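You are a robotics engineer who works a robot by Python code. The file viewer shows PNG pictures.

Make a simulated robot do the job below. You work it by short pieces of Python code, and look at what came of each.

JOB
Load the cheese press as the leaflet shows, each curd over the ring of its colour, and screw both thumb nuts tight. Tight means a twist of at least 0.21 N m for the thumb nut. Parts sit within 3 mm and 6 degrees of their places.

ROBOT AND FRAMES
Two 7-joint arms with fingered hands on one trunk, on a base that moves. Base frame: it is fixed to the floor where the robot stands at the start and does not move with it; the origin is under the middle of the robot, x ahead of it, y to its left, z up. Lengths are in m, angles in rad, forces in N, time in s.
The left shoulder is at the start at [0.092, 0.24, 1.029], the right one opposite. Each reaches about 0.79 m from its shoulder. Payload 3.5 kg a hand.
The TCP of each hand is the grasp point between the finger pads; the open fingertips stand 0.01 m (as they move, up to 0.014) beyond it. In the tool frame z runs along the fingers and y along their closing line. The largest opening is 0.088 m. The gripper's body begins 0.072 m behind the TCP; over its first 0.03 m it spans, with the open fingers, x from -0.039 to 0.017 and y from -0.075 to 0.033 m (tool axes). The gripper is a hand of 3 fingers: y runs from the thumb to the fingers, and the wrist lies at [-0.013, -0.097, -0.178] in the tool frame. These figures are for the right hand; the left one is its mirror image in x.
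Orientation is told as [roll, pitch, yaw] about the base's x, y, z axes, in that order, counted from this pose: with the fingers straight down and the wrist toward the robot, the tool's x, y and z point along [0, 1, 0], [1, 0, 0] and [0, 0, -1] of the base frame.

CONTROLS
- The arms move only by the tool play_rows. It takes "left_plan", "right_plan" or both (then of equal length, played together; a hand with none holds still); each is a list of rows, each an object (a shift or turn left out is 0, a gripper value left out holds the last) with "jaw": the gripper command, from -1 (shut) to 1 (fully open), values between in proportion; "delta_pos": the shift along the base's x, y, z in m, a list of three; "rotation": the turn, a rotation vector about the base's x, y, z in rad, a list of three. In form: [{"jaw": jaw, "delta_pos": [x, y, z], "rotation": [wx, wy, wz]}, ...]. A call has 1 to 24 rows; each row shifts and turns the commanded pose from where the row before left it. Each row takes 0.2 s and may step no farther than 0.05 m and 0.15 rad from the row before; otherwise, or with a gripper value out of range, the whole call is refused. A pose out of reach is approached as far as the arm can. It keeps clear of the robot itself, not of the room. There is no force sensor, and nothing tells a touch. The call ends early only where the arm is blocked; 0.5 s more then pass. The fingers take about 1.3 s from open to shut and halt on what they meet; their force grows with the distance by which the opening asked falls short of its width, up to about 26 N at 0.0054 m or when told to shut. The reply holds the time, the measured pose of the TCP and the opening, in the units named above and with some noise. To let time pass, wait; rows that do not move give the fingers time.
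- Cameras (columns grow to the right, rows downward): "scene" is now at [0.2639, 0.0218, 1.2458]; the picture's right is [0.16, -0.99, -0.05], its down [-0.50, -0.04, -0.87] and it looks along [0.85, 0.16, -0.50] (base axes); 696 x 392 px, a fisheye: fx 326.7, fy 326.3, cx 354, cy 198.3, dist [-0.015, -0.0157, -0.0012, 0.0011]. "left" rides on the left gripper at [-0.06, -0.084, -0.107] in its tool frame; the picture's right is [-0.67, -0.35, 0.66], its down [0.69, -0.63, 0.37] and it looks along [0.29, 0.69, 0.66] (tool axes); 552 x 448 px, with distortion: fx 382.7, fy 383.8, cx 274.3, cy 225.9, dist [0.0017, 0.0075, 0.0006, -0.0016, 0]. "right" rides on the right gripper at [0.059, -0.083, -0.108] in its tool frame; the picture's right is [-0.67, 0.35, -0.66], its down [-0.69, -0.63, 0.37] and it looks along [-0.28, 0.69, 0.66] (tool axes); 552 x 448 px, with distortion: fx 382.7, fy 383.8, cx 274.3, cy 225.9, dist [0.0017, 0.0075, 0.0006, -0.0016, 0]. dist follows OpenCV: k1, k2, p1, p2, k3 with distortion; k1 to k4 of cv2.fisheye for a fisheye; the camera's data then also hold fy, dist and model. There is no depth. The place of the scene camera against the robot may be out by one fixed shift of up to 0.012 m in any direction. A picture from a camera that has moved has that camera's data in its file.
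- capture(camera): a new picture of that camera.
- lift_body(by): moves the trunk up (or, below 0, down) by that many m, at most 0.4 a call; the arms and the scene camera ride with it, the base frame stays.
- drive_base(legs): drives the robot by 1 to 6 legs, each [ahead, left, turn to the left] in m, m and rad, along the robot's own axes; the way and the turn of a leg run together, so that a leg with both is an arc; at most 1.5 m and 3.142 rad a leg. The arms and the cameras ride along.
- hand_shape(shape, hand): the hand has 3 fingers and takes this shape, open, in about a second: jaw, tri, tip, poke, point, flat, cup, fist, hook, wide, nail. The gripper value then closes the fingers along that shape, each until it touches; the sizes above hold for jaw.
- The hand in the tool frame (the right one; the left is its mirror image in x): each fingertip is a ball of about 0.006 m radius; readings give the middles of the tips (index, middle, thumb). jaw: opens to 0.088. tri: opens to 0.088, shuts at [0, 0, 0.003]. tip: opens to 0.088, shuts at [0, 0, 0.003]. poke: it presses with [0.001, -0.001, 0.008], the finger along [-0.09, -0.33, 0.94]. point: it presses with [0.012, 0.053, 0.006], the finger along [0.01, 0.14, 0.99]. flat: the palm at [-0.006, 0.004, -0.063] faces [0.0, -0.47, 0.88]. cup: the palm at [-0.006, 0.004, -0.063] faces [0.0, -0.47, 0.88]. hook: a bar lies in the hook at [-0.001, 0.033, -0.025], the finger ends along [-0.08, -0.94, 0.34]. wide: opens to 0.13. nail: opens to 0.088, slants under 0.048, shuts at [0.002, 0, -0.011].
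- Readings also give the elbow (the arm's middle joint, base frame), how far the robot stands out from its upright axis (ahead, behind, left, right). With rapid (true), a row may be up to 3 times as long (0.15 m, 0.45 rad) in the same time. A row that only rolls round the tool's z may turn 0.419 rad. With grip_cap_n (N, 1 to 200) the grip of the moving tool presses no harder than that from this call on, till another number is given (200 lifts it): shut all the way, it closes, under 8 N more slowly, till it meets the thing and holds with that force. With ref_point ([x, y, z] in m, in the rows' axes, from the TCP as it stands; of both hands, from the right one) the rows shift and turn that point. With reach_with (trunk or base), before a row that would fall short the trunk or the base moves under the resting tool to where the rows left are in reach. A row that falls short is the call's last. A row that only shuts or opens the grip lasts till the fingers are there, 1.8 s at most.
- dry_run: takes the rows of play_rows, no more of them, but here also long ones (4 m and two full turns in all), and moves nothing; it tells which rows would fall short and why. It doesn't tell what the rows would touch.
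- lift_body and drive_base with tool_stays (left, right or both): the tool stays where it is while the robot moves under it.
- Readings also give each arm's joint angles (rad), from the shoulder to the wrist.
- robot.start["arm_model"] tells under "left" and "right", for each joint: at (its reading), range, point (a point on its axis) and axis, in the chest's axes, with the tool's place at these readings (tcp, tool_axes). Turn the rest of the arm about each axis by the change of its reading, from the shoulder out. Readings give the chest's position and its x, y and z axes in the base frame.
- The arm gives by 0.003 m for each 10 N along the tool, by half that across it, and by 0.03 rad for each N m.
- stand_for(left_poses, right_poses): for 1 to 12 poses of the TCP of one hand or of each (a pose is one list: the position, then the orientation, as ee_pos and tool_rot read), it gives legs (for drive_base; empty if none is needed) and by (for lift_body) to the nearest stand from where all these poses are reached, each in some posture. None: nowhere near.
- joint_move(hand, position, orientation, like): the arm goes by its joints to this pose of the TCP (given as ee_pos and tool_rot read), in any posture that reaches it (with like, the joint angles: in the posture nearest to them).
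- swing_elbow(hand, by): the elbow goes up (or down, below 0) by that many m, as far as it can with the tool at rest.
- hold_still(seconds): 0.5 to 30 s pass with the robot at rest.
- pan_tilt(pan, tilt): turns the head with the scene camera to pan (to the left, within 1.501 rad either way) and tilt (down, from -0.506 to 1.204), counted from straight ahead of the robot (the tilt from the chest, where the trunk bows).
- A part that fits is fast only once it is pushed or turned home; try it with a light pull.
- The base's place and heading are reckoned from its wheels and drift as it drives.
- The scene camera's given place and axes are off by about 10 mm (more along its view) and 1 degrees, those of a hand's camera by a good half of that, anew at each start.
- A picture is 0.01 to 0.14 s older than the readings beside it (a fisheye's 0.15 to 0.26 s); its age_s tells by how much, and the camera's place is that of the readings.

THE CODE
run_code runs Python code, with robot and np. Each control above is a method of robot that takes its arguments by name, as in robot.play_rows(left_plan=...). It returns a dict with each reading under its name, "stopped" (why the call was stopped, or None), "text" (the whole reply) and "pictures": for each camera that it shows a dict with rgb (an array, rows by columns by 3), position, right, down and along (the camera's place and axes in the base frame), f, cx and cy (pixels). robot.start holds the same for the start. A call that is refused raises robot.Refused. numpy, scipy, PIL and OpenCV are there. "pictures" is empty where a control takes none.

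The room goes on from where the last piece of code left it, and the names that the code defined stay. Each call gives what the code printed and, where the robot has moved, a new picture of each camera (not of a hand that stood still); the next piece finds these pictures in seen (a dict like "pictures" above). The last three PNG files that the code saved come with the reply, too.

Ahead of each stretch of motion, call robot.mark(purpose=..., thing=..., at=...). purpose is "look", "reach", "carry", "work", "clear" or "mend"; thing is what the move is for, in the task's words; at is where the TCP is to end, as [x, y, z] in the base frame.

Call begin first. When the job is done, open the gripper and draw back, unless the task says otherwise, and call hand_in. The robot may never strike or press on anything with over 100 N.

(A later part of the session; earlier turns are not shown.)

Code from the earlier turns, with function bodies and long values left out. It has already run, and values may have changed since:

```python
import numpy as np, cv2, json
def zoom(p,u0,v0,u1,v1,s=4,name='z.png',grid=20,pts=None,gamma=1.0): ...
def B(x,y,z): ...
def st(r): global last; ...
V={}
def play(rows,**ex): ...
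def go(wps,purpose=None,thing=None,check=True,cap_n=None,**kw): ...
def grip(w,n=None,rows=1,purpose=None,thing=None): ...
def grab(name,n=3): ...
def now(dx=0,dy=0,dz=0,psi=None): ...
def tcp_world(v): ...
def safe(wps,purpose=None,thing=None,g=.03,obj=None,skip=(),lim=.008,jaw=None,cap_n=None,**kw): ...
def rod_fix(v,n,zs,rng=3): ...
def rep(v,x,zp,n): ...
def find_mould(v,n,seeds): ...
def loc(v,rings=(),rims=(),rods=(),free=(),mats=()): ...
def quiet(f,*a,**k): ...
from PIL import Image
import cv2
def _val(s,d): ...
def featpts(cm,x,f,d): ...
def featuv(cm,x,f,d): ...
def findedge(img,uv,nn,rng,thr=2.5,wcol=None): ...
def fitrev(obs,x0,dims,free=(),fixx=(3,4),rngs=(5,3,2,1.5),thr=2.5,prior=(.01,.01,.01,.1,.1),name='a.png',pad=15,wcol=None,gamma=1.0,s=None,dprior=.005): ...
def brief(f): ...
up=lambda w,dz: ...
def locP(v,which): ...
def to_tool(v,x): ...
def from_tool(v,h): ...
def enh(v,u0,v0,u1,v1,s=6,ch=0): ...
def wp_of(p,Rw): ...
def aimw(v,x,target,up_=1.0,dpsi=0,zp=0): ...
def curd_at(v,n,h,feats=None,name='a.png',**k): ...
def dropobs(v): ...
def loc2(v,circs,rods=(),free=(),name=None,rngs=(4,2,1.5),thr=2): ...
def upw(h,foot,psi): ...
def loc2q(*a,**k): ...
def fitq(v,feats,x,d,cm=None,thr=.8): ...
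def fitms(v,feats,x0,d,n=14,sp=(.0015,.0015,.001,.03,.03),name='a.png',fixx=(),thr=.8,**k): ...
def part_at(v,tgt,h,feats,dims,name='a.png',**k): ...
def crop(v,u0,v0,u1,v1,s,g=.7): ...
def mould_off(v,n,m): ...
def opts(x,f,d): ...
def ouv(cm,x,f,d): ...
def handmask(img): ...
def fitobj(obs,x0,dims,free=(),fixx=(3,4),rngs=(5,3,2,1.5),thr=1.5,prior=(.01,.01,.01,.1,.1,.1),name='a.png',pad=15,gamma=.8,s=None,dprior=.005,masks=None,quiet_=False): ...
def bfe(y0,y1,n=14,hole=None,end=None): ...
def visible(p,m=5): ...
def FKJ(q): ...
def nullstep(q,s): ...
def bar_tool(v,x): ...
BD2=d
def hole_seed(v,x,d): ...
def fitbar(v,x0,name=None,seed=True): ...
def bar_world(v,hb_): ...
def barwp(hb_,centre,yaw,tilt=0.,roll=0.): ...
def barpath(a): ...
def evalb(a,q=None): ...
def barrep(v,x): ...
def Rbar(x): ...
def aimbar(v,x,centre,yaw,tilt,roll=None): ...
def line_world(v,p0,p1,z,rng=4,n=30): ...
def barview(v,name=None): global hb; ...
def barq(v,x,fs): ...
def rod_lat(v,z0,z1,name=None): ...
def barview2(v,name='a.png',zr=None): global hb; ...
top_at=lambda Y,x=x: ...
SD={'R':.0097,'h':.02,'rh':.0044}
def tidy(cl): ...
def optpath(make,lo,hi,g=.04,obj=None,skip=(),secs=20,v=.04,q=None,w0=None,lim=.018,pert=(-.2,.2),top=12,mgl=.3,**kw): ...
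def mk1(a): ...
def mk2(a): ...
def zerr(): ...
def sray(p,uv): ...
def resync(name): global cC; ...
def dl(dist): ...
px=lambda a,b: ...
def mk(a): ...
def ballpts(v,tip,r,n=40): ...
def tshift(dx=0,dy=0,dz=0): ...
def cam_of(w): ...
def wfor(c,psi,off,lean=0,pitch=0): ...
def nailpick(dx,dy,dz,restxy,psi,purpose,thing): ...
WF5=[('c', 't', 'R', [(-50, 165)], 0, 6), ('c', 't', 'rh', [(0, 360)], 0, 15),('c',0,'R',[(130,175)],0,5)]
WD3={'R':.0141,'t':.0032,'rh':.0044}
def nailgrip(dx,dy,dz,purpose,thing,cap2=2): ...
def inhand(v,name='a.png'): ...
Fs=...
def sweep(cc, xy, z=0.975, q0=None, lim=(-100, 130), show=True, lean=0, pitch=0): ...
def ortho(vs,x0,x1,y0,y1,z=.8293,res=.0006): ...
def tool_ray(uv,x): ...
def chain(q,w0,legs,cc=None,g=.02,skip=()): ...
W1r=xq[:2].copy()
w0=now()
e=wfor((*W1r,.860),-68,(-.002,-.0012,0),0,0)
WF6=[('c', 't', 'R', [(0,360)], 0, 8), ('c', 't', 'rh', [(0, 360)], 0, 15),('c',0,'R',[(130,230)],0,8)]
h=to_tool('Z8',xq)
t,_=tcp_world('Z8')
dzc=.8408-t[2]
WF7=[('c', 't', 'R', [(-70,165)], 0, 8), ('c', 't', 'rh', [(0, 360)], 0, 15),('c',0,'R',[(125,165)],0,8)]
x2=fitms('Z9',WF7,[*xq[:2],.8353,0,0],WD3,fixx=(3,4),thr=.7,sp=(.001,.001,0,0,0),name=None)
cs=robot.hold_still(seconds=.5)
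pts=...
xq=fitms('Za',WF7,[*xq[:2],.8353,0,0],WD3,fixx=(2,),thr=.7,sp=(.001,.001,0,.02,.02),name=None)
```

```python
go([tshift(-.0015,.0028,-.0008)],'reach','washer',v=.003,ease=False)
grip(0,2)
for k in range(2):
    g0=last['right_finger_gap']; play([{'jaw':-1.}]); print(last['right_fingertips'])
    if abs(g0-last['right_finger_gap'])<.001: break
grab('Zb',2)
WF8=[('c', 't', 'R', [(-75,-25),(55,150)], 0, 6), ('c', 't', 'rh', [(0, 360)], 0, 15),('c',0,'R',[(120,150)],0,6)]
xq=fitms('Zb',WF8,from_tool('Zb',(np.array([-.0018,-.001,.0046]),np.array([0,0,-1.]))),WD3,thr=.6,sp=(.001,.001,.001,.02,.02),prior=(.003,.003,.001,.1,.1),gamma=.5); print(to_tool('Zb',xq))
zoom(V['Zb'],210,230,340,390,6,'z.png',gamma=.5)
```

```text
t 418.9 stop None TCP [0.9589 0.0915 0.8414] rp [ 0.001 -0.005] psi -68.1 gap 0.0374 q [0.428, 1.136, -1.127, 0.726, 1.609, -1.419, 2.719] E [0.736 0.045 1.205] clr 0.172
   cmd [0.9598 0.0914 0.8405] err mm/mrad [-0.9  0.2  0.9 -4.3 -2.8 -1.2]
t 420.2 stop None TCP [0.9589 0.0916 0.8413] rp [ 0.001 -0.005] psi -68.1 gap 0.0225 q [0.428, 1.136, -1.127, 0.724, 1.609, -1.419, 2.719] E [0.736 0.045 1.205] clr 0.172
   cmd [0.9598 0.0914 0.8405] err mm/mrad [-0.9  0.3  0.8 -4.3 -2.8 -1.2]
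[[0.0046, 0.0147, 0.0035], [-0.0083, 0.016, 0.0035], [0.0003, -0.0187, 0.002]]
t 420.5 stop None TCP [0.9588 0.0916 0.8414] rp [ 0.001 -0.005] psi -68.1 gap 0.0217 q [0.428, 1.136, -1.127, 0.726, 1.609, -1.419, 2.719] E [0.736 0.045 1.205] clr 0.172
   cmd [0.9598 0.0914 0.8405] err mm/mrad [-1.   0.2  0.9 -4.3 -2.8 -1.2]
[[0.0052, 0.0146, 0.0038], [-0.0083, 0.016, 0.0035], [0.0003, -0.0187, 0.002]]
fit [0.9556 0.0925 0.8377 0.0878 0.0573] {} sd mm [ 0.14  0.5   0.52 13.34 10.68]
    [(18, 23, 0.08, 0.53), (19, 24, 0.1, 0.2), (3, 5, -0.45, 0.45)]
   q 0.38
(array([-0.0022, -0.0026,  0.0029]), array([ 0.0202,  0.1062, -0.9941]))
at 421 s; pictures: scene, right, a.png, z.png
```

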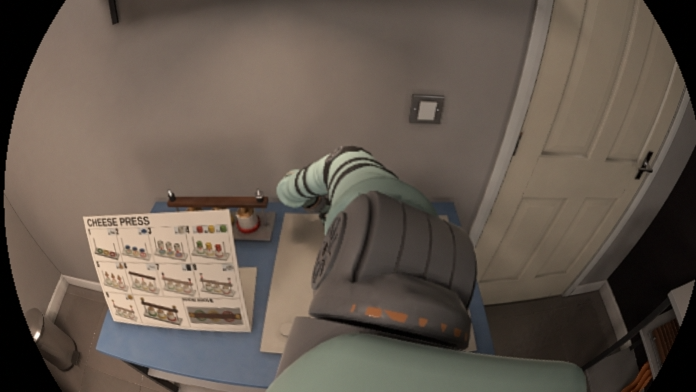

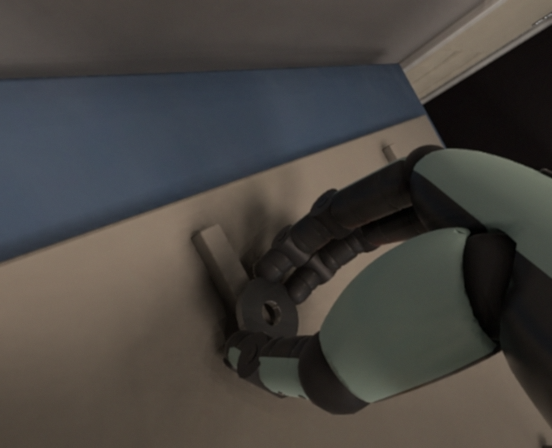

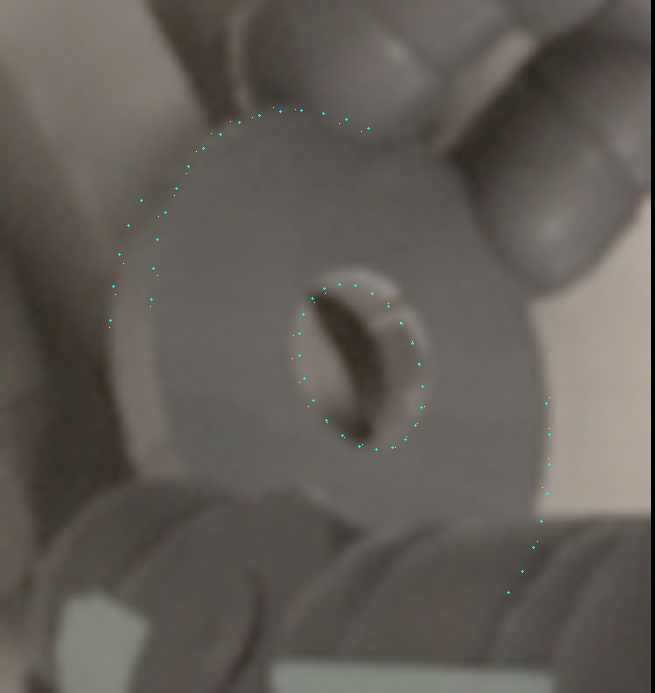

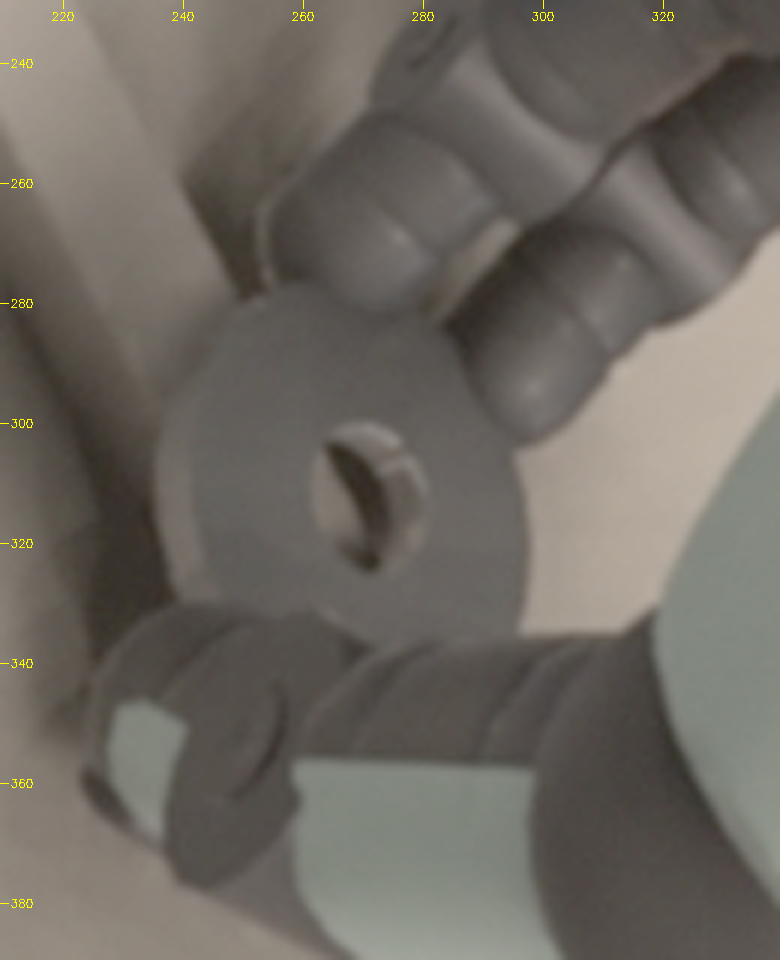

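```python
go([now(dz=.010)],'carry','washer',v=.004,ease=False)
grab('Zc',2); print(last['right_fingertips'])
st(robot.hold_still(seconds=2.5)); grab('Zd',2); print(last['right_fingertips'])
WF8=[('c', 't', 'R', [(-70,-30),(75,150)], 0, 5), ('c', 't', 'rh', [(100, 260)], 0, 12),('c',0,'R',[(120,150)],0,5)]
for v in('Zb','Zc','Zd'):
    xq=fitms(v,WF8,from_tool(v,(np.array([-.0025,-.001,.005]),np.array([0,0,-1.]))),WD3,thr=.5,sp=(.001,.001,.001,.02,.02),prior=(.003,.003,.001,.1,.1),gamma=.5); print(to_tool(v,xq))
Image.fromarray(np.hstack([crop(v,220,250,320,370,4,.5) for v in('Zb','Zc','Zd')])).save('z.png')
```

```text
t 421.5 stop None TCP [0.9605 0.0902 0.849 ] rp [ 0.001 -0.005] psi -68.1 gap 0.0217 q [0.421, 1.175, -1.124, 0.785, 1.618, -1.438, 2.747] E [0.74  0.037 1.215] clr 0.175
   cmd [0.9598 0.0914 0.8505] err mm/mrad [ 0.7 -1.1 -1.5 -4.3 -2.8 -1.2]
[[0.0052, 0.0146, 0.0038], [-0.0083, 0.016, 0.0035], [0.0003, -0.0187, 0.002]]
t 424.0 stop None TCP [0.9605 0.0901 0.849 ] rp [ 0.001 -0.005] psi -68.1 gap 0.0217 q [0.421, 1.175, -1.124, 0.785, 1.618, -1.438, 2.747] E [0.74  0.037 1.215] clr 0.175
[[0.0052, 0.0146, 0.0038], [-0.0083, 0.016, 0.0035], [0.0003, -0.0187, 0.002]]
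fit [0.9558 0.0924 0.8375 0.0933 0.0505] {} sd mm [ 0.12  0.46  0.45 17.73  9.77]
    [(22, 23, -0.03, 0.25), (11, 13, 0.1, 0.31), (4, 6, -0.32, 0.5)]
   q 0.41
(array([-0.0021, -0.0025,  0.0031]), array([ 0.0119,  0.1088, -0.994 ]))
fit [ 0.9563  0.0902  0.845  -0.0214  0.0036] {} sd mm [ 0.12  0.49  0.48 18.56 10.38]
    [(21, 23, -0.05, 0.25), (13, 13, 0.14, 0.16), (6, 6, 0.0, 0.09)]
   q 0.75
(array([-0.0029, -0.0009,  0.0045]), array([ 0.0115, -0.0149, -0.9998]))
fit [0.9557 0.089  0.8434 0.0149 0.0556] {} sd mm [ 0.14  0.51  0.52 18.06 12.66]
    [(22, 23, -0.13, 0.25), (13, 13, 0.09, 0.16), (6, 6, 0.13, 0.13)]
   q 0.77
(array([-0.004 , -0.0001,  0.0061]), array([ 0.046 ,  0.0381, -0.9982]))
at 424 s; pictures: scene, right, a.png, z.png
```

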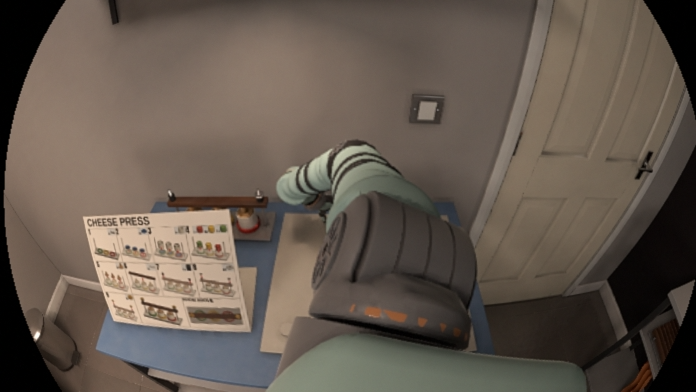

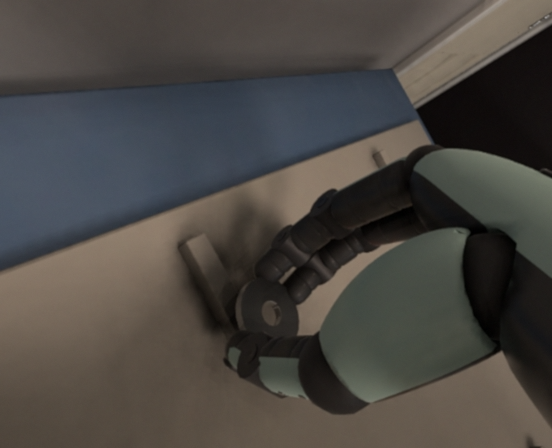

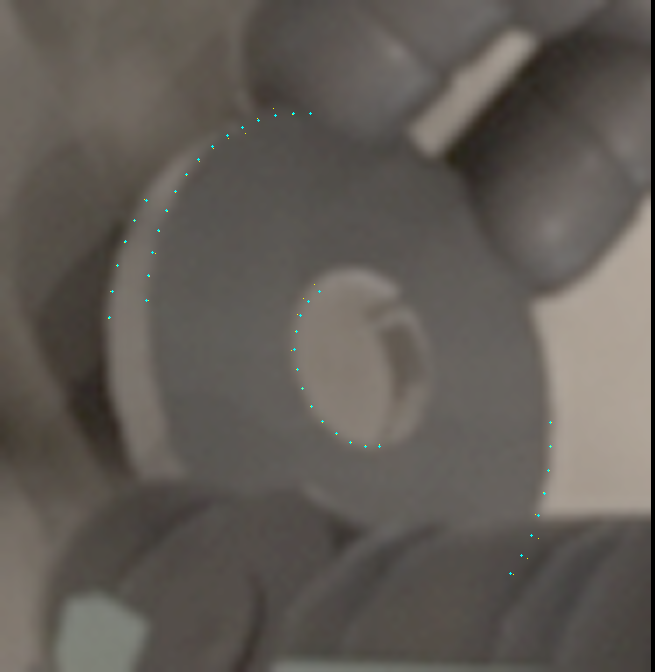

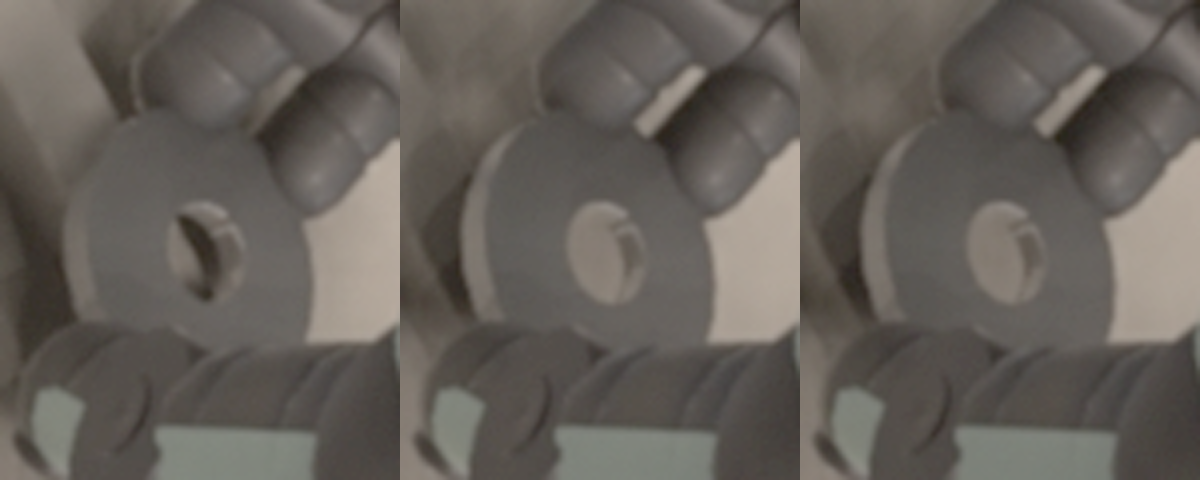

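```python
hw=(np.array([-.0032,-.0006,.005]),np.array([0,0,-1.]))
wobj2=[(-.003,-.001,.003,.004),(.008,-.001,.003,.004),(-.014,-.001,.003,.004)]
w0=now()
W=[(w0[0],w0[1]+.005,.88,-60),(.957,.15,.98,-25),(.957,.20,1.003,-10)]
safe(W,'carry','washer',g=.012,obj=wobj2,v=.025,w=.11,blend=.02)
grab('Ze',2); print(last['right_fingertips'])
Image.fromarray(np.hstack([crop(v,220,250,320,370,5,.5) for v in('Zd','Ze')])).save('z.png')
```

```text
plan n 11 end q [ 0.44  1.64 -1.03  1.53  1.26 -1.21  2.22] E [ 0.76 -0.02  1.34] maxdq 0.16 mg 0.24 err 0.000 {'wall': (0.04, 0, 16), 'table': (0.023, 0, 1)}
t 426.7 stop None TCP [0.9564 0.2007 1.0032] rp [-0.002 -0.007] psi -10.3 gap 0.0213 q [0.44, 1.637, -1.028, 1.536, 1.262, -1.22, 2.232] E [ 0.765 -0.012  1.343] clr 0.148
   cmd [0.957 0.2   1.003] err mm/mrad [-0.6  0.7  0.2 -3.2 -6.5 -4.5]
[[0.0052, 0.0146, 0.0038], [-0.0083, 0.016, 0.0035], [0.0003, -0.0187, 0.002]]
at 427 s; pictures: scene, right, z.png
```

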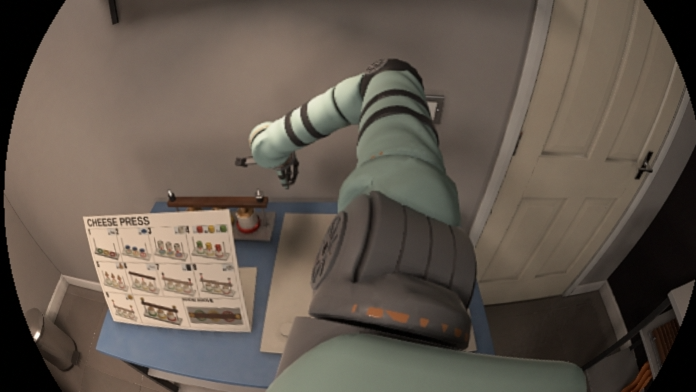

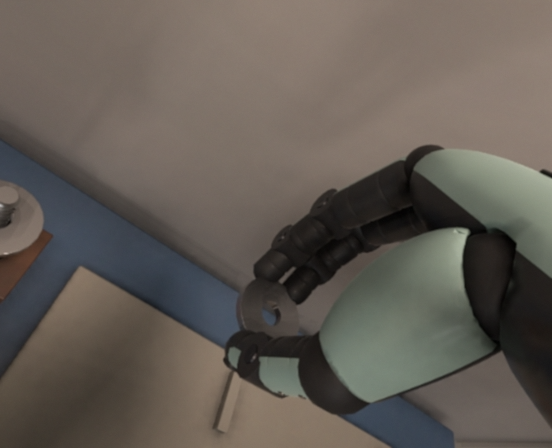

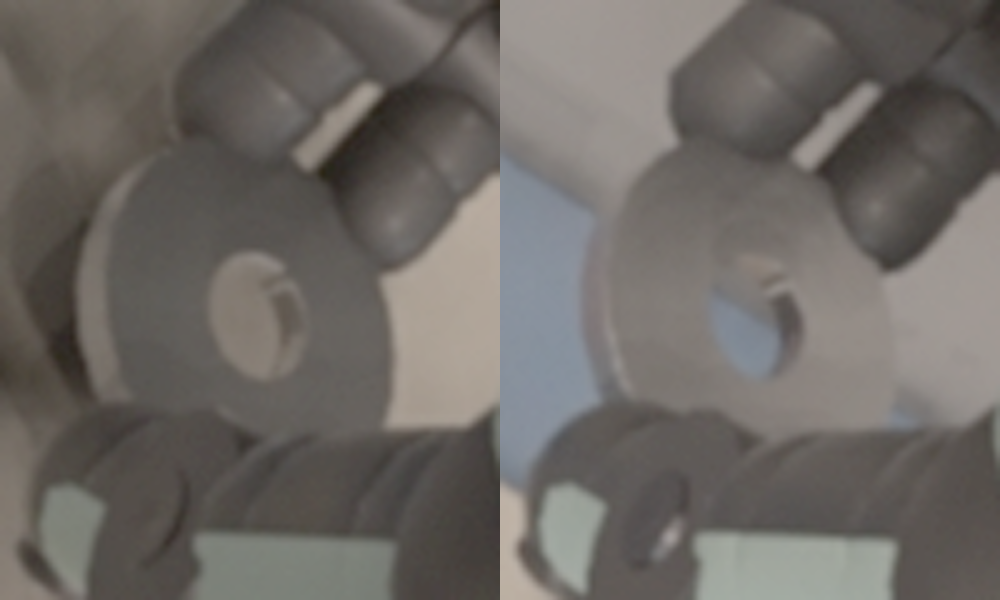

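```python
safe([(.958,.337,1.005,20)],'carry','washer',g=.012,obj=wobj2,v=.025,w=.11)
grab('Zf',2)
robot.mark(purpose='carry',thing='washer',at=[float(k) for k in B(.958,.565,1.005)])
r=robot.drive_base(legs=[[0.219,0.0637,0]]); st(r); print(r['robot x, y, heading'],r['chest position'],r['chest axes'],r['right_fingertips'])
r=robot.hold_still(seconds=1); st(r); print(r['robot x, y, heading'],r['chest position'],r['chest axes'])
resync('Zg')
zoom(V['Zg'],120,220,340,420,5,'z.png',gamma=.6)
```

```text
plan n 7 end q [ 0.64  1.38 -0.98  1.24  1.19 -1.02  1.55] E [0.76 0.04 1.29] maxdq 0.13 mg 0.81 err 0.000 {'rodR': (0.022, 3, 19), 'slR': (0.037, 3, 0)}
t 428.6 stop None TCP [0.9602 0.3359 1.0077] rp [-0.001 -0.006] psi 19.8 gap 0.0213 q [0.653, 1.384, -1.012, 1.236, 1.19, -0.997, 1.553] E [0.762 0.047 1.298] clr 0.137
   cmd [0.958 0.337 1.005] err mm/mrad [ 2.2 -1.1  2.7  1.1 -6.  -4. ]
t 430.9 stop None TCP [0.9601 0.5744 1.0057] rp [-0.003 -0.002] psi 19.9 gap 0.0213 q [0.653, 1.382, -1.014, 1.236, 1.189, -0.997, 1.555] E [0.763 0.284 1.299] clr 0.148
[0.1372, 0.3489, 1.575] [0.1339, 0.3274, 1.3328] [[-0.0075, 0.9999, -0.0107], [-1.0, -0.0075, 0.0002], [0.0001, 0.0107, 0.9999]] [[0.0052, 0.0146, 0.0038], [-0.0083, 0.016, 0.0035], [0.0003, -0.0187, 0.002]]
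t 431.9 stop None TCP [0.9587 0.5715 1.0062] rp [ 0.    -0.005] psi 19.9 gap 0.0213 q [0.653, 1.384, -1.012, 1.237, 1.187, -0.997, 1.557] E [0.763 0.284 1.299] clr 0.147
[0.1372, 0.3487, 1.575] [0.1345, 0.3228, 1.3327] [[-0.0074, 0.9999, -0.0082], [-1.0, -0.0074, 0.0006], [0.0005, 0.0082, 1.0]]
CMD [ 0.9598  0.5721  1.0064 19.9457 -0.0524 -0.3265] reading [0.9587 0.5715 1.0062] [0.2206 0.2713 1.3327]
at 432 s; pictures: scene, right, left, z.png
```

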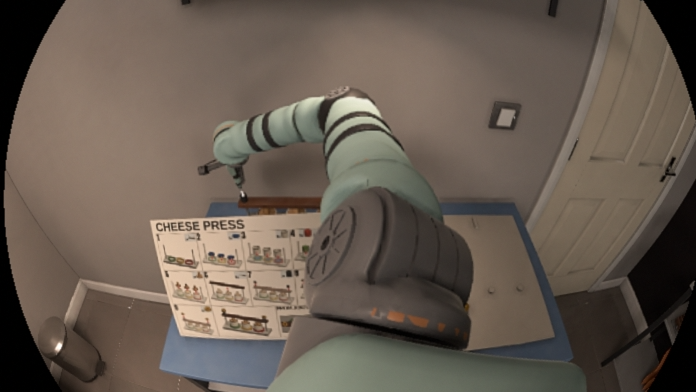

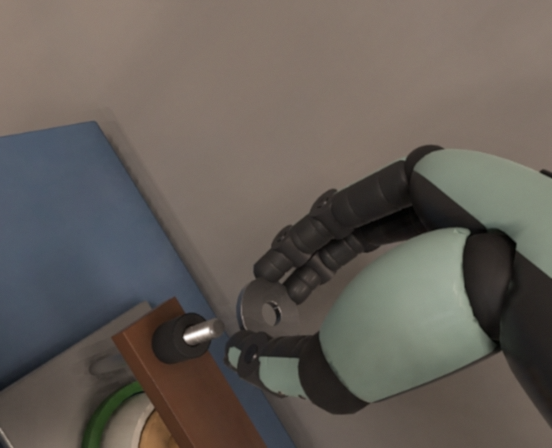

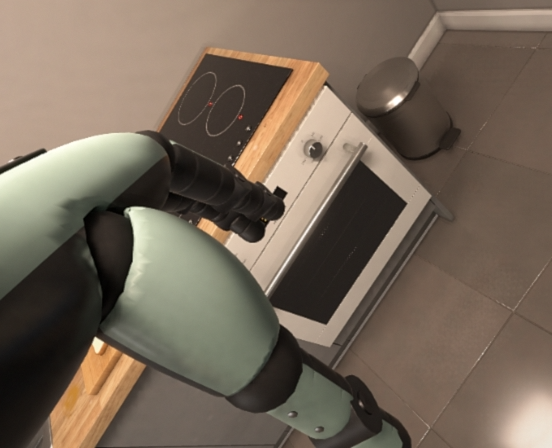

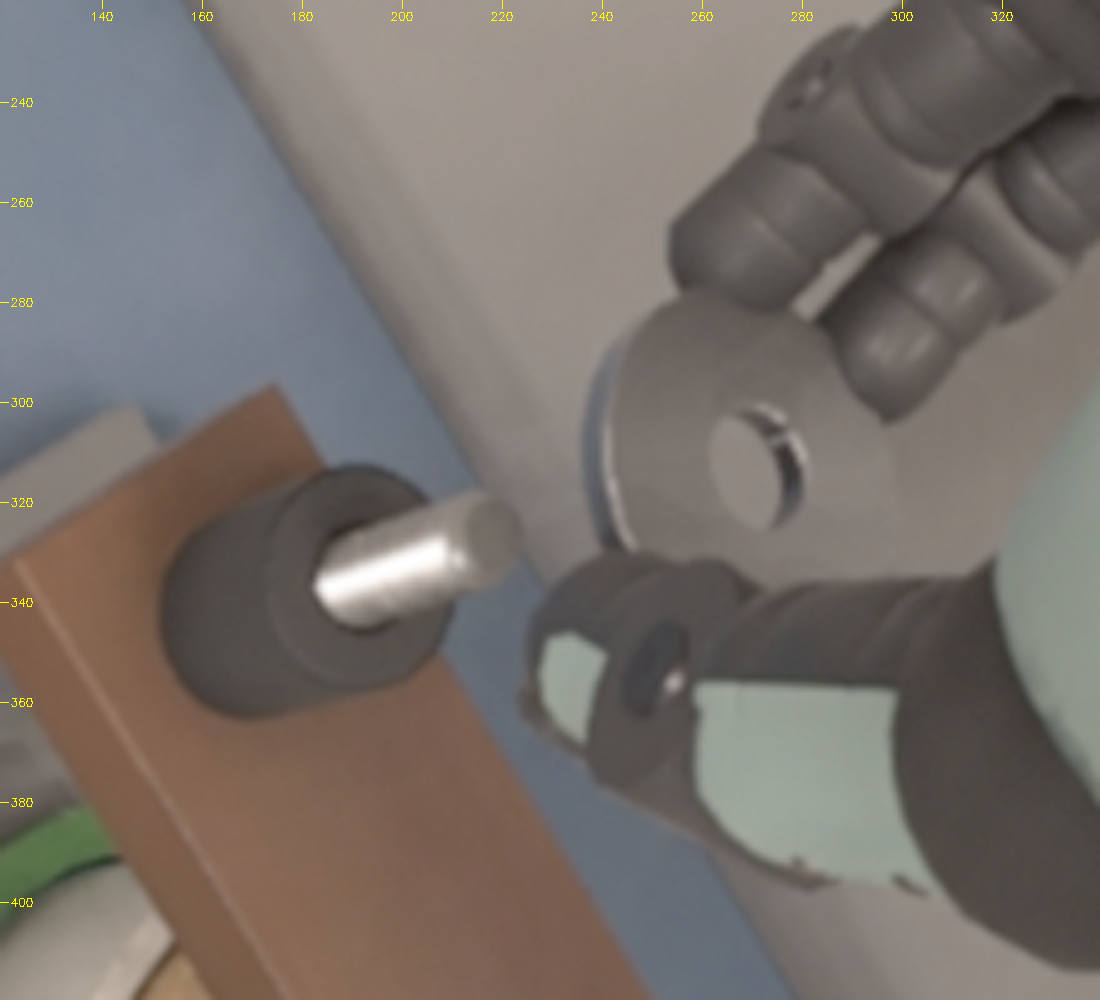

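```python
BFl2=[('l', ('w', 0.150, 'hb'), ('w', 0.156, 'hb'), 4), ('l', ('w', 0.08, 'hb'), ('w', 0.122, 'hb'), 12), ('l', ('-w', 0.10, 'hb'), ('-w', 0.156, 'hb'), 16), ('l', ('-w', 0.105, 0), ('-w', 0.156, 0), 16), ('l', ('-w+.002', 'L', 'hb'), ('w-.002', 'L', 'hb'), 10)]
def rodfit(v,guess,zt=.9762,top=True,zs=('.960','.972'),BF=None,sgn=1):
    xx,dd=fitobj([(v,BF or BFl2)],[guess[0]-.0003,guess[1]-sgn*.1405,.9218,0,0,0],BD2,fixx=(3,4),rngs=(8,5,3,2,1.5),name=None,prior=(.01,.01,.001,.1,.1,.003))
    hole=xx[:2]+sgn*.14*np.array([-np.sin(xx[5]),np.cos(xx[5])]); dz=xx[2]-.9218; print('hole',hole,'dz',round(dz,4))
    if top: xt,dt=fitrev([(v,[('c',0,'r',[(0,345)],0,15)])],[*(hole+[0,.0007]),zt+dz],{'r':.003},fixx=(2,3,4),prior=(.002,.002,.0003,.1,.1),thr=.5,name='b.png',gamma=.7)
    xr,dr=fitrev([(v,[('s',zs[0],zs[1],'r',(1,-1),10)])],[*(hole+[0,.0007]),dz],{'r':.0039},fixx=(2,3,4),prior=(.0007,.0007,.01,.1,.1),thr=1,name=None)
    return hole,dz
hole,dz=rodfit('Zg',(.957,.567))
xq=fitms('Zg',WF8,from_tool('Zg',hw),WD3,thr=.5,fixx=(2,),sp=(.001,.001,0,.02,.02),prior=(.003,.003,.001,.03,.03),gamma=.5); print(to_tool('Zg',xq))
```

```text
fit [0.9554 0.4282 0.9227 0.     0.     0.0011] {} sd mm [0.25 0.14 0.29 1.32]
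    [(4, 4, -0.0, 0.03), (12, 12, 0.03, 0.05), (15, 16, -0.18, 0.18), (16, 16, 0.16, 0.19), (1, 10, -0.0, 0.0)]
hole [0.9552 0.5682] dz 0.0009
fit [0.9554 0.5709 0.9771 0.     0.    ] {} sd mm [0.07 0.06]
    [(22, 23, 0.1, 0.24)]
fit [0.9551 0.5685 0.0009 0.     0.    ] {} sd mm [0.69 0.22]
    [(9, 20, 0.04, 0.08)]
fit [ 0.9592  0.5679  1.0009 -0.0383  0.0432] {} sd mm [ 0.13  0.06 11.77 20.97]
    [(17, 23, 0.18, 0.33), (12, 13, 0.29, 0.32), (6, 6, -0.32, 0.32)]
   q 0.63
(array([-0.0033, -0.0009,  0.005 ]), array([ 0.0213,  0.0591, -0.998 ]))
at 432 s; pictures: b.png, a.png
```

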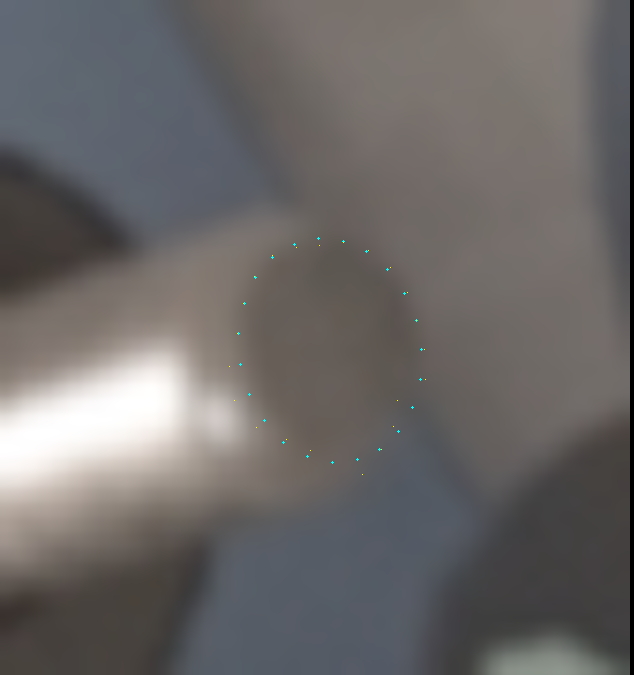

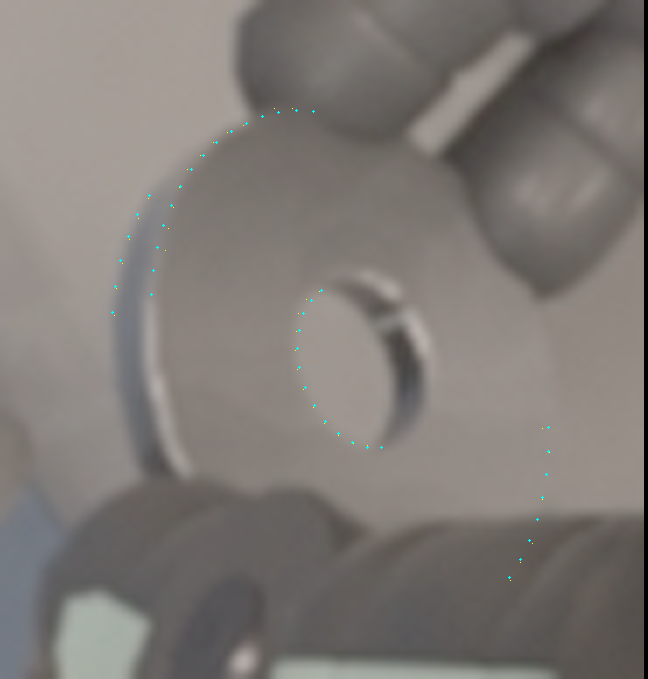

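```python
hole,dz=rodfit('Zg',(.9554,.5709))
xs=fitms('Zg',Fs,[.9554,.5709,.9362,0,0],SD,fixx=(3,4),thr=.5,sp=(.0005,.0005,.0005,0,0),prior=(.002,.002,.001,.1,.1),name='a.png')
```

```text
fit [0.9553 0.4312 0.9228 0.     0.     0.0008] {} sd mm [0.23 0.1  0.28 1.24]
    [(4, 4, -0.02, 0.03), (12, 12, 0.06, 0.06), (16, 16, -0.2, 0.2), (16, 16, 0.18, 0.19), (10, 10, 0.14, 0.43)]
hole [0.9551 0.5712] dz 0.001
fit [0.9553 0.571  0.9772 0.     0.    ] {} sd mm [0.07 0.06]
    [(22, 23, 0.1, 0.24)]
fit [0.9552 0.5712 0.001  0.     0.    ] {} sd mm [0.69 0.2 ]
    [(11, 20, -0.02, 0.09)]
fit [0.9547 0.5717 0.9387 0.     0.    ] {} sd mm [0.2  0.07 0.37]
    [(26, 27, 0.05, 0.37), (15, 16, -0.03, 0.18), (15, 15, -0.08, 0.1)]
   q 0.75
at 432 s; pictures: b.png, a.png
```

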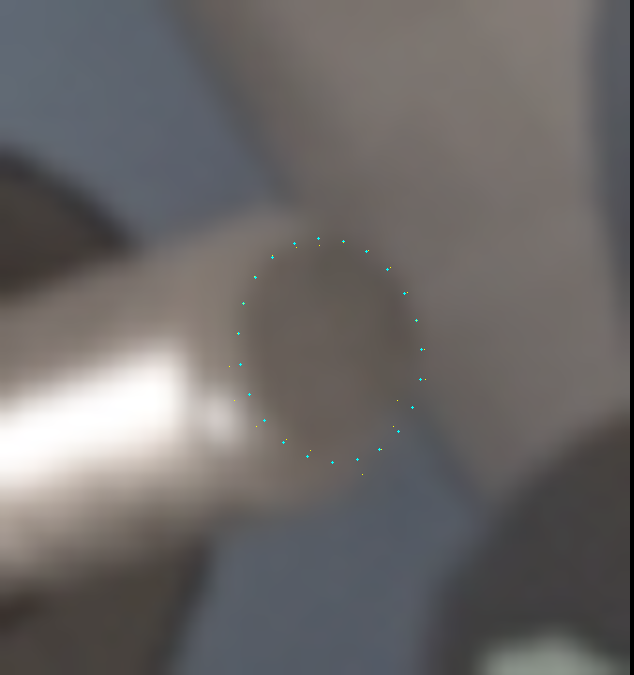

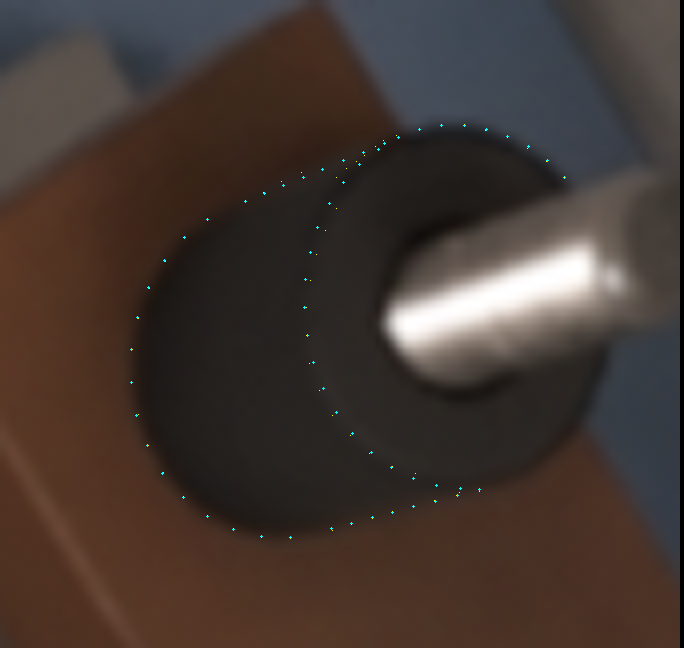

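```python
rLC=np.array([.9554,.5710])
xq0=np.r_[xq[:3],0,0]
w=aimw('Zg',xq0,(*rLC,.9803),up_=0)
go([up(w,.008),w],'carry','washer',v=.008,blend=.004)
grab('Zh',3)
hole,dz=rodfit('Zh',rLC,top=False,zs=('.960','.967'))
xq=fitms('Zh',WF8,from_tool('Zh',hw),WD3,thr=.5,fixx=(2,3,4),sp=(.001,.001,0,.02,.02),prior=(.003,.003,.001,.03,.03),gamma=.5); print(to_tool('Zh',xq))
zoom(V['Zh'],170,250,330,390,6,'z.png',gamma=.6)
```

```text
t 433.1 stop None TCP [0.9563 0.5748 0.9847] rp [ 0.    -0.005] psi 19.9 gap 0.0213 q [0.641, 1.335, -1.019, 1.197, 1.143, -0.972, 1.569] E [0.761 0.291 1.285] clr 0.130
   cmd [0.956  0.5752 0.9858] err mm/mrad [ 0.3 -0.5 -1.1 -1.1  0.3 -0.1]
fit [0.9552 0.4316 0.9226 0.     0.     0.0012] {} sd mm [0.24 0.07 0.3  1.27]
    [(4, 4, 0.07, 0.07), (7, 12, 0.06, 0.1), (16, 16, -0.2, 0.2), (16, 16, 0.12, 0.12), (7, 10, -0.05, 0.14)]
hole [0.9551 0.5716] dz 0.0008
fit [0.9567 0.5729 0.0008 0.     0.    ] {} sd mm [1.54 0.55]
    [(9, 20, 0.05, 0.2)]
fit [ 0.9563  0.5713  0.9802  0.0008 -0.0052] {} sd mm [0.08 0.04]
    [(15, 23, 0.31, 0.47), (9, 13, 0.26, 0.64), (6, 6, -0.04, 0.04)]
   q 0.53
(array([-0.0033, -0.0005,  0.005 ]), array([ 0.,  0., -1.]))
at 433 s; pictures: scene, right, a.png, z.png
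```

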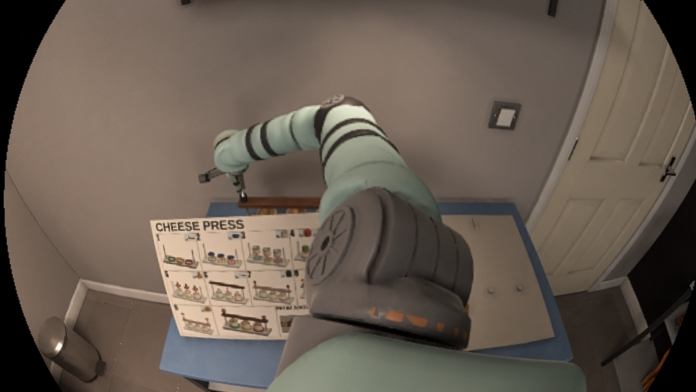

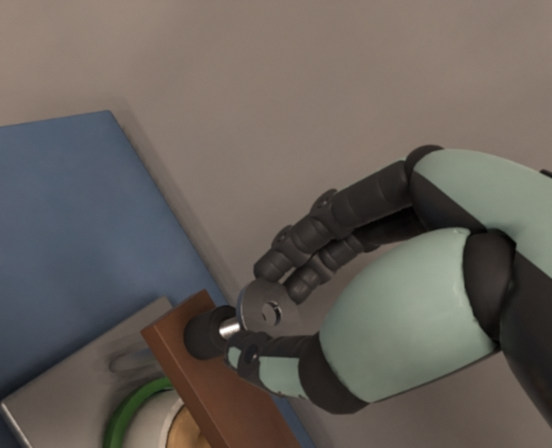

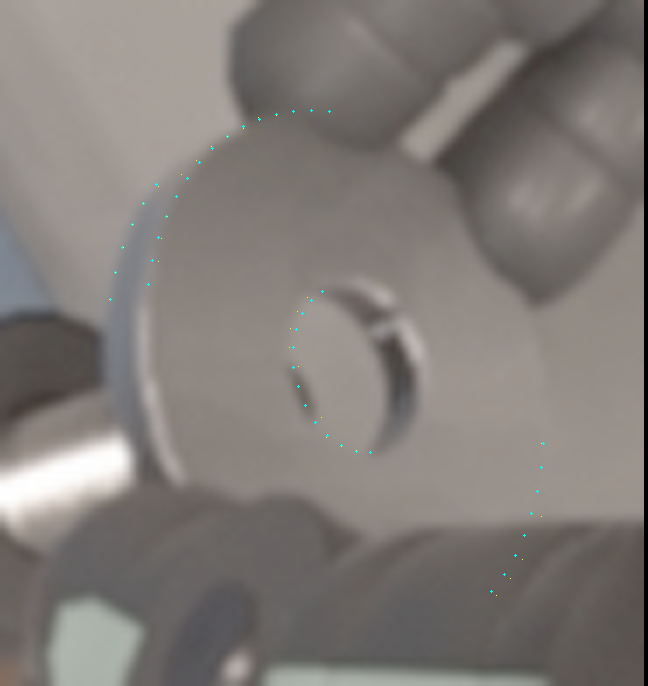

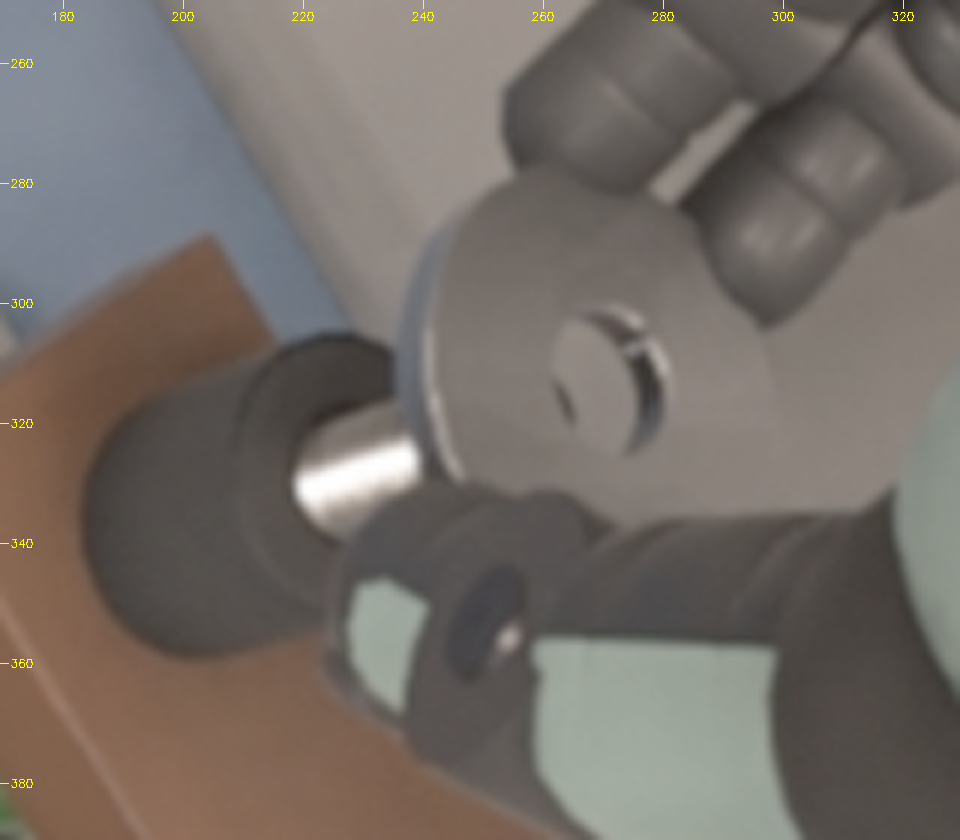

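```python
go([now(-.0008,.0001,-.002),now(-.0008,.0001,-.010)],'carry','washer',v=.003,blend=0,ease=False)
grab('Zi',2); print(last['right_fingertips'])
zoom(V['Zi'],170,250,330,390,6,'z.png',gamma=.6)
```

```text
t 434.7 stop None TCP [0.9547 0.5756 0.9743] rp [ 0.    -0.005] psi 19.9 gap 0.0212 q [0.634, 1.314, -1.023, 1.18, 1.121, -0.958, 1.576] E [0.757 0.294 1.277] clr 0.122
   cmd [0.9552 0.5753 0.9758] err mm/mrad [-0.5  0.2 -1.5 -1.1  0.3 -0.1]
[[0.0052, 0.0146, 0.0038], [-0.0098, 0.0165, 0.0039], [0.0003, -0.0187, 0.002]]
at 435 s; pictures: scene, right, z.png
```

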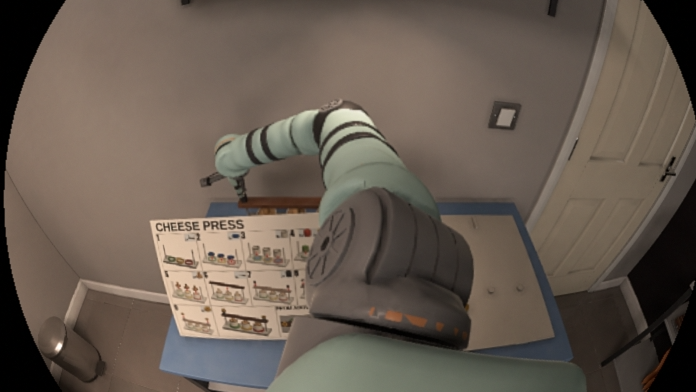

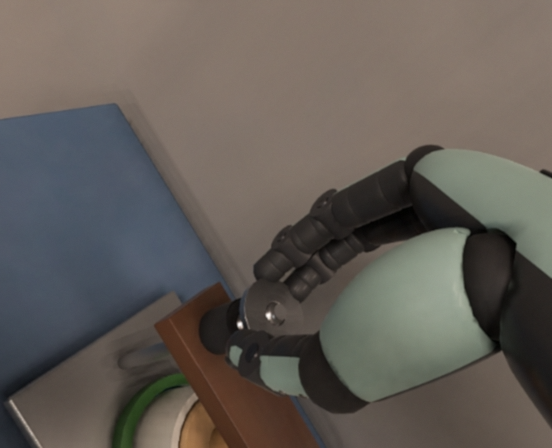

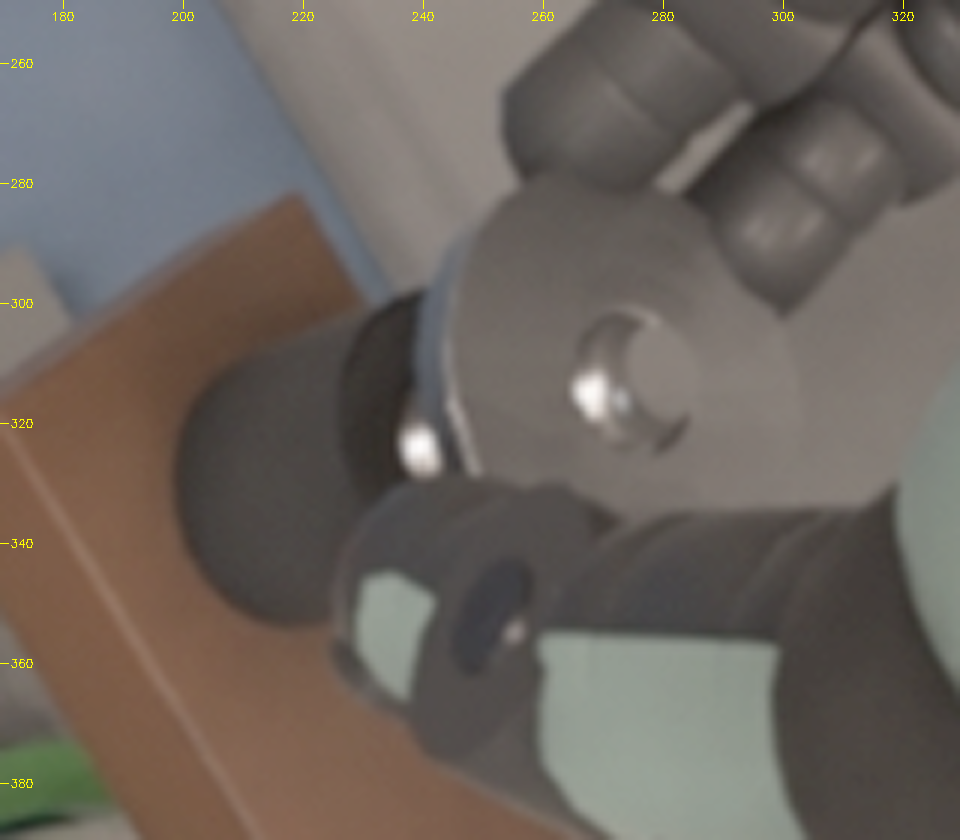

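```python
go([now(.0003,0,-.008)],'carry','washer',v=.003,ease=False)
grab('Zj',1)
grip(.040,200,purpose='clear',thing='washer')
grab('Zk',3)
Image.fromarray(np.hstack([crop(v,190,250,330,390,4,.6) for v in('Zj','Zk')])).save('z.png')
```

```text
t 435.6 stop None TCP [0.9543 0.5754 0.9671] rp [-0.001 -0.004] psi 19.9 gap 0.0212 q [0.627, 1.297, -1.025, 1.162, 1.107, -0.942, 1.574] E [0.757 0.295 1.276] clr 0.118
   cmd [0.9555 0.5753 0.9678] err mm/mrad [-1.2  0.  -0.7 -2.4  0.9 -0.1]
t 437.0 stop None TCP [0.9539 0.5754 0.9675] rp [ 0.001 -0.005] psi 19.8 gap 0.0384 q [0.627, 1.299, -1.025, 1.162, 1.107, -0.942, 1.576] E [0.757 0.295 1.276] clr 0.118
   cmd [0.9555 0.5753 0.9678] err mm/mrad [-1.6  0.  -0.3 -0.2  0.7 -2.1]
[[0.0053, 0.0257, 0.0043], [-0.0099, 0.0261, 0.0029], [0.0004, -0.0257, 0.0022]]
at 437 s; pictures: scene, right, z.png
```

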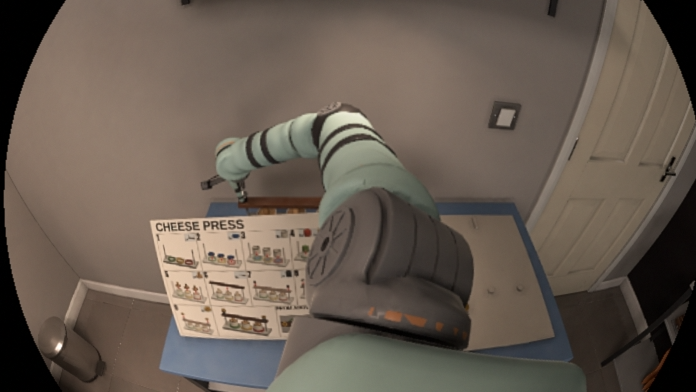

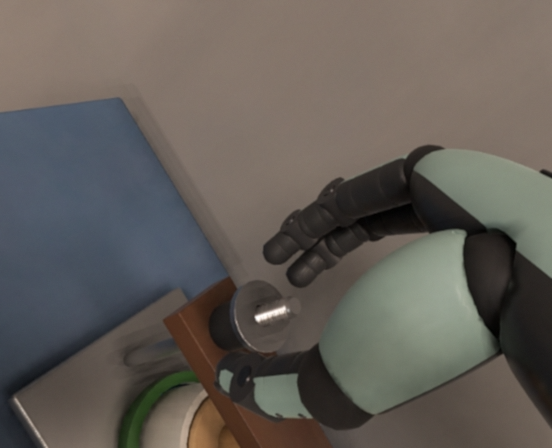

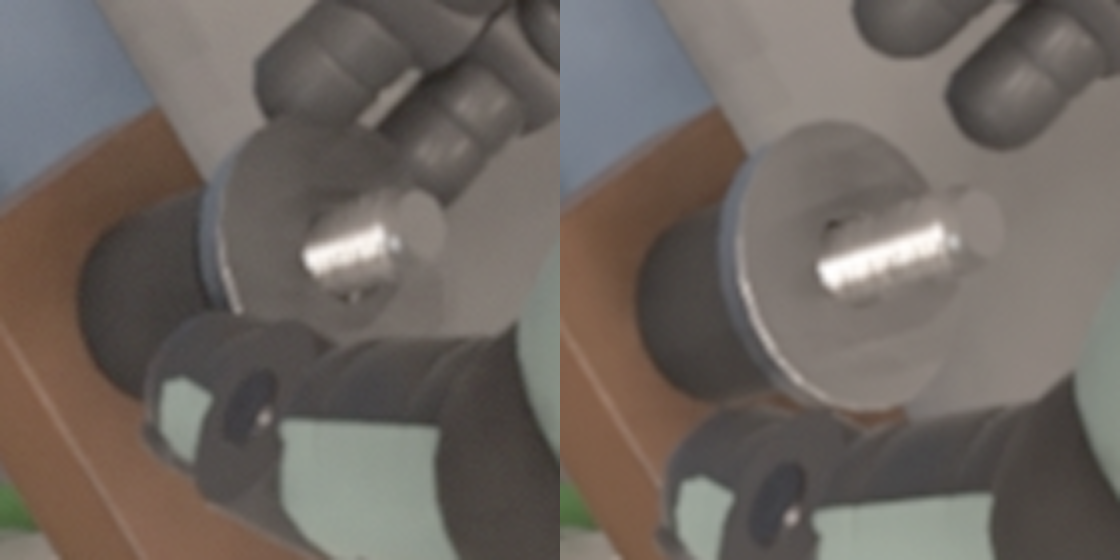

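```python
Image.fromarray(np.hstack([crop('Z3',45,290,205,448,5,.6),np.pad(crop('Zk',245,280,310,335,10,.8),((0,240),(0,0),(0,0)))])).save('z.png')
vs=visible(np.array([.68,0,.836])); print(sorted(vs,key=lambda r:r[2])[:8])
vs1=visible(np.array([.8055,.047,.836])); print(sorted(vs1,key=lambda r:r[2])[:12])
tiles=[]
for k,(u,v_),d in sorted(vs1,key=lambda r:r[2])[2:8]+sorted(vs,key=lambda r:r[2])[:2]:
    hw_=int(.024*383/d); u0=int(np.clip(u-hw_,0,552-2*hw_));v0=int(np.clip(v_-hw_,0,448-2*hw_)); t=cv2.resize(crop(k,u0,v0,u0+2*hw_,v0+2*hw_,4,.6),(300,300)).copy(); cv2.putText(t,k,(3,14),0,.5,(255,255,0),1); tiles.append(t)
Image.fromarray(np.vstack([np.hstack(tiles[:4]),np.hstack(tiles[4:8])])).save('a.png')
```

```text
[('D2', [349, 318], 0.19), ('L2', [89, 44], 0.19), ('L3', [74, 72], 0.2), ('P2', [163, 36], 0.2), ('D1', [314, 331], 0.21), ('L1', [70, 106], 0.21), ('P3', [139, 58], 0.21), ('P1', [121, 68], 0.22)]
[('Z3', [130, 367], 0.11), ('Z5', [88, 400], 0.14), ('Q2', [265, 191], 0.17), ('Q3', [265, 191], 0.17), ('Q4', [238, 209], 0.18), ('Q5', [238, 209], 0.18), ('Q1', [212, 214], 0.19), ('Q6', [173, 246], 0.21), ('L2', [250, 10], 0.29), ('L3', [234, 29], 0.3), ('D2', [426, 243], 0.31), ('L1', [224, 54], 0.31)]
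at 437 s; pictures: z.png, a.png
```

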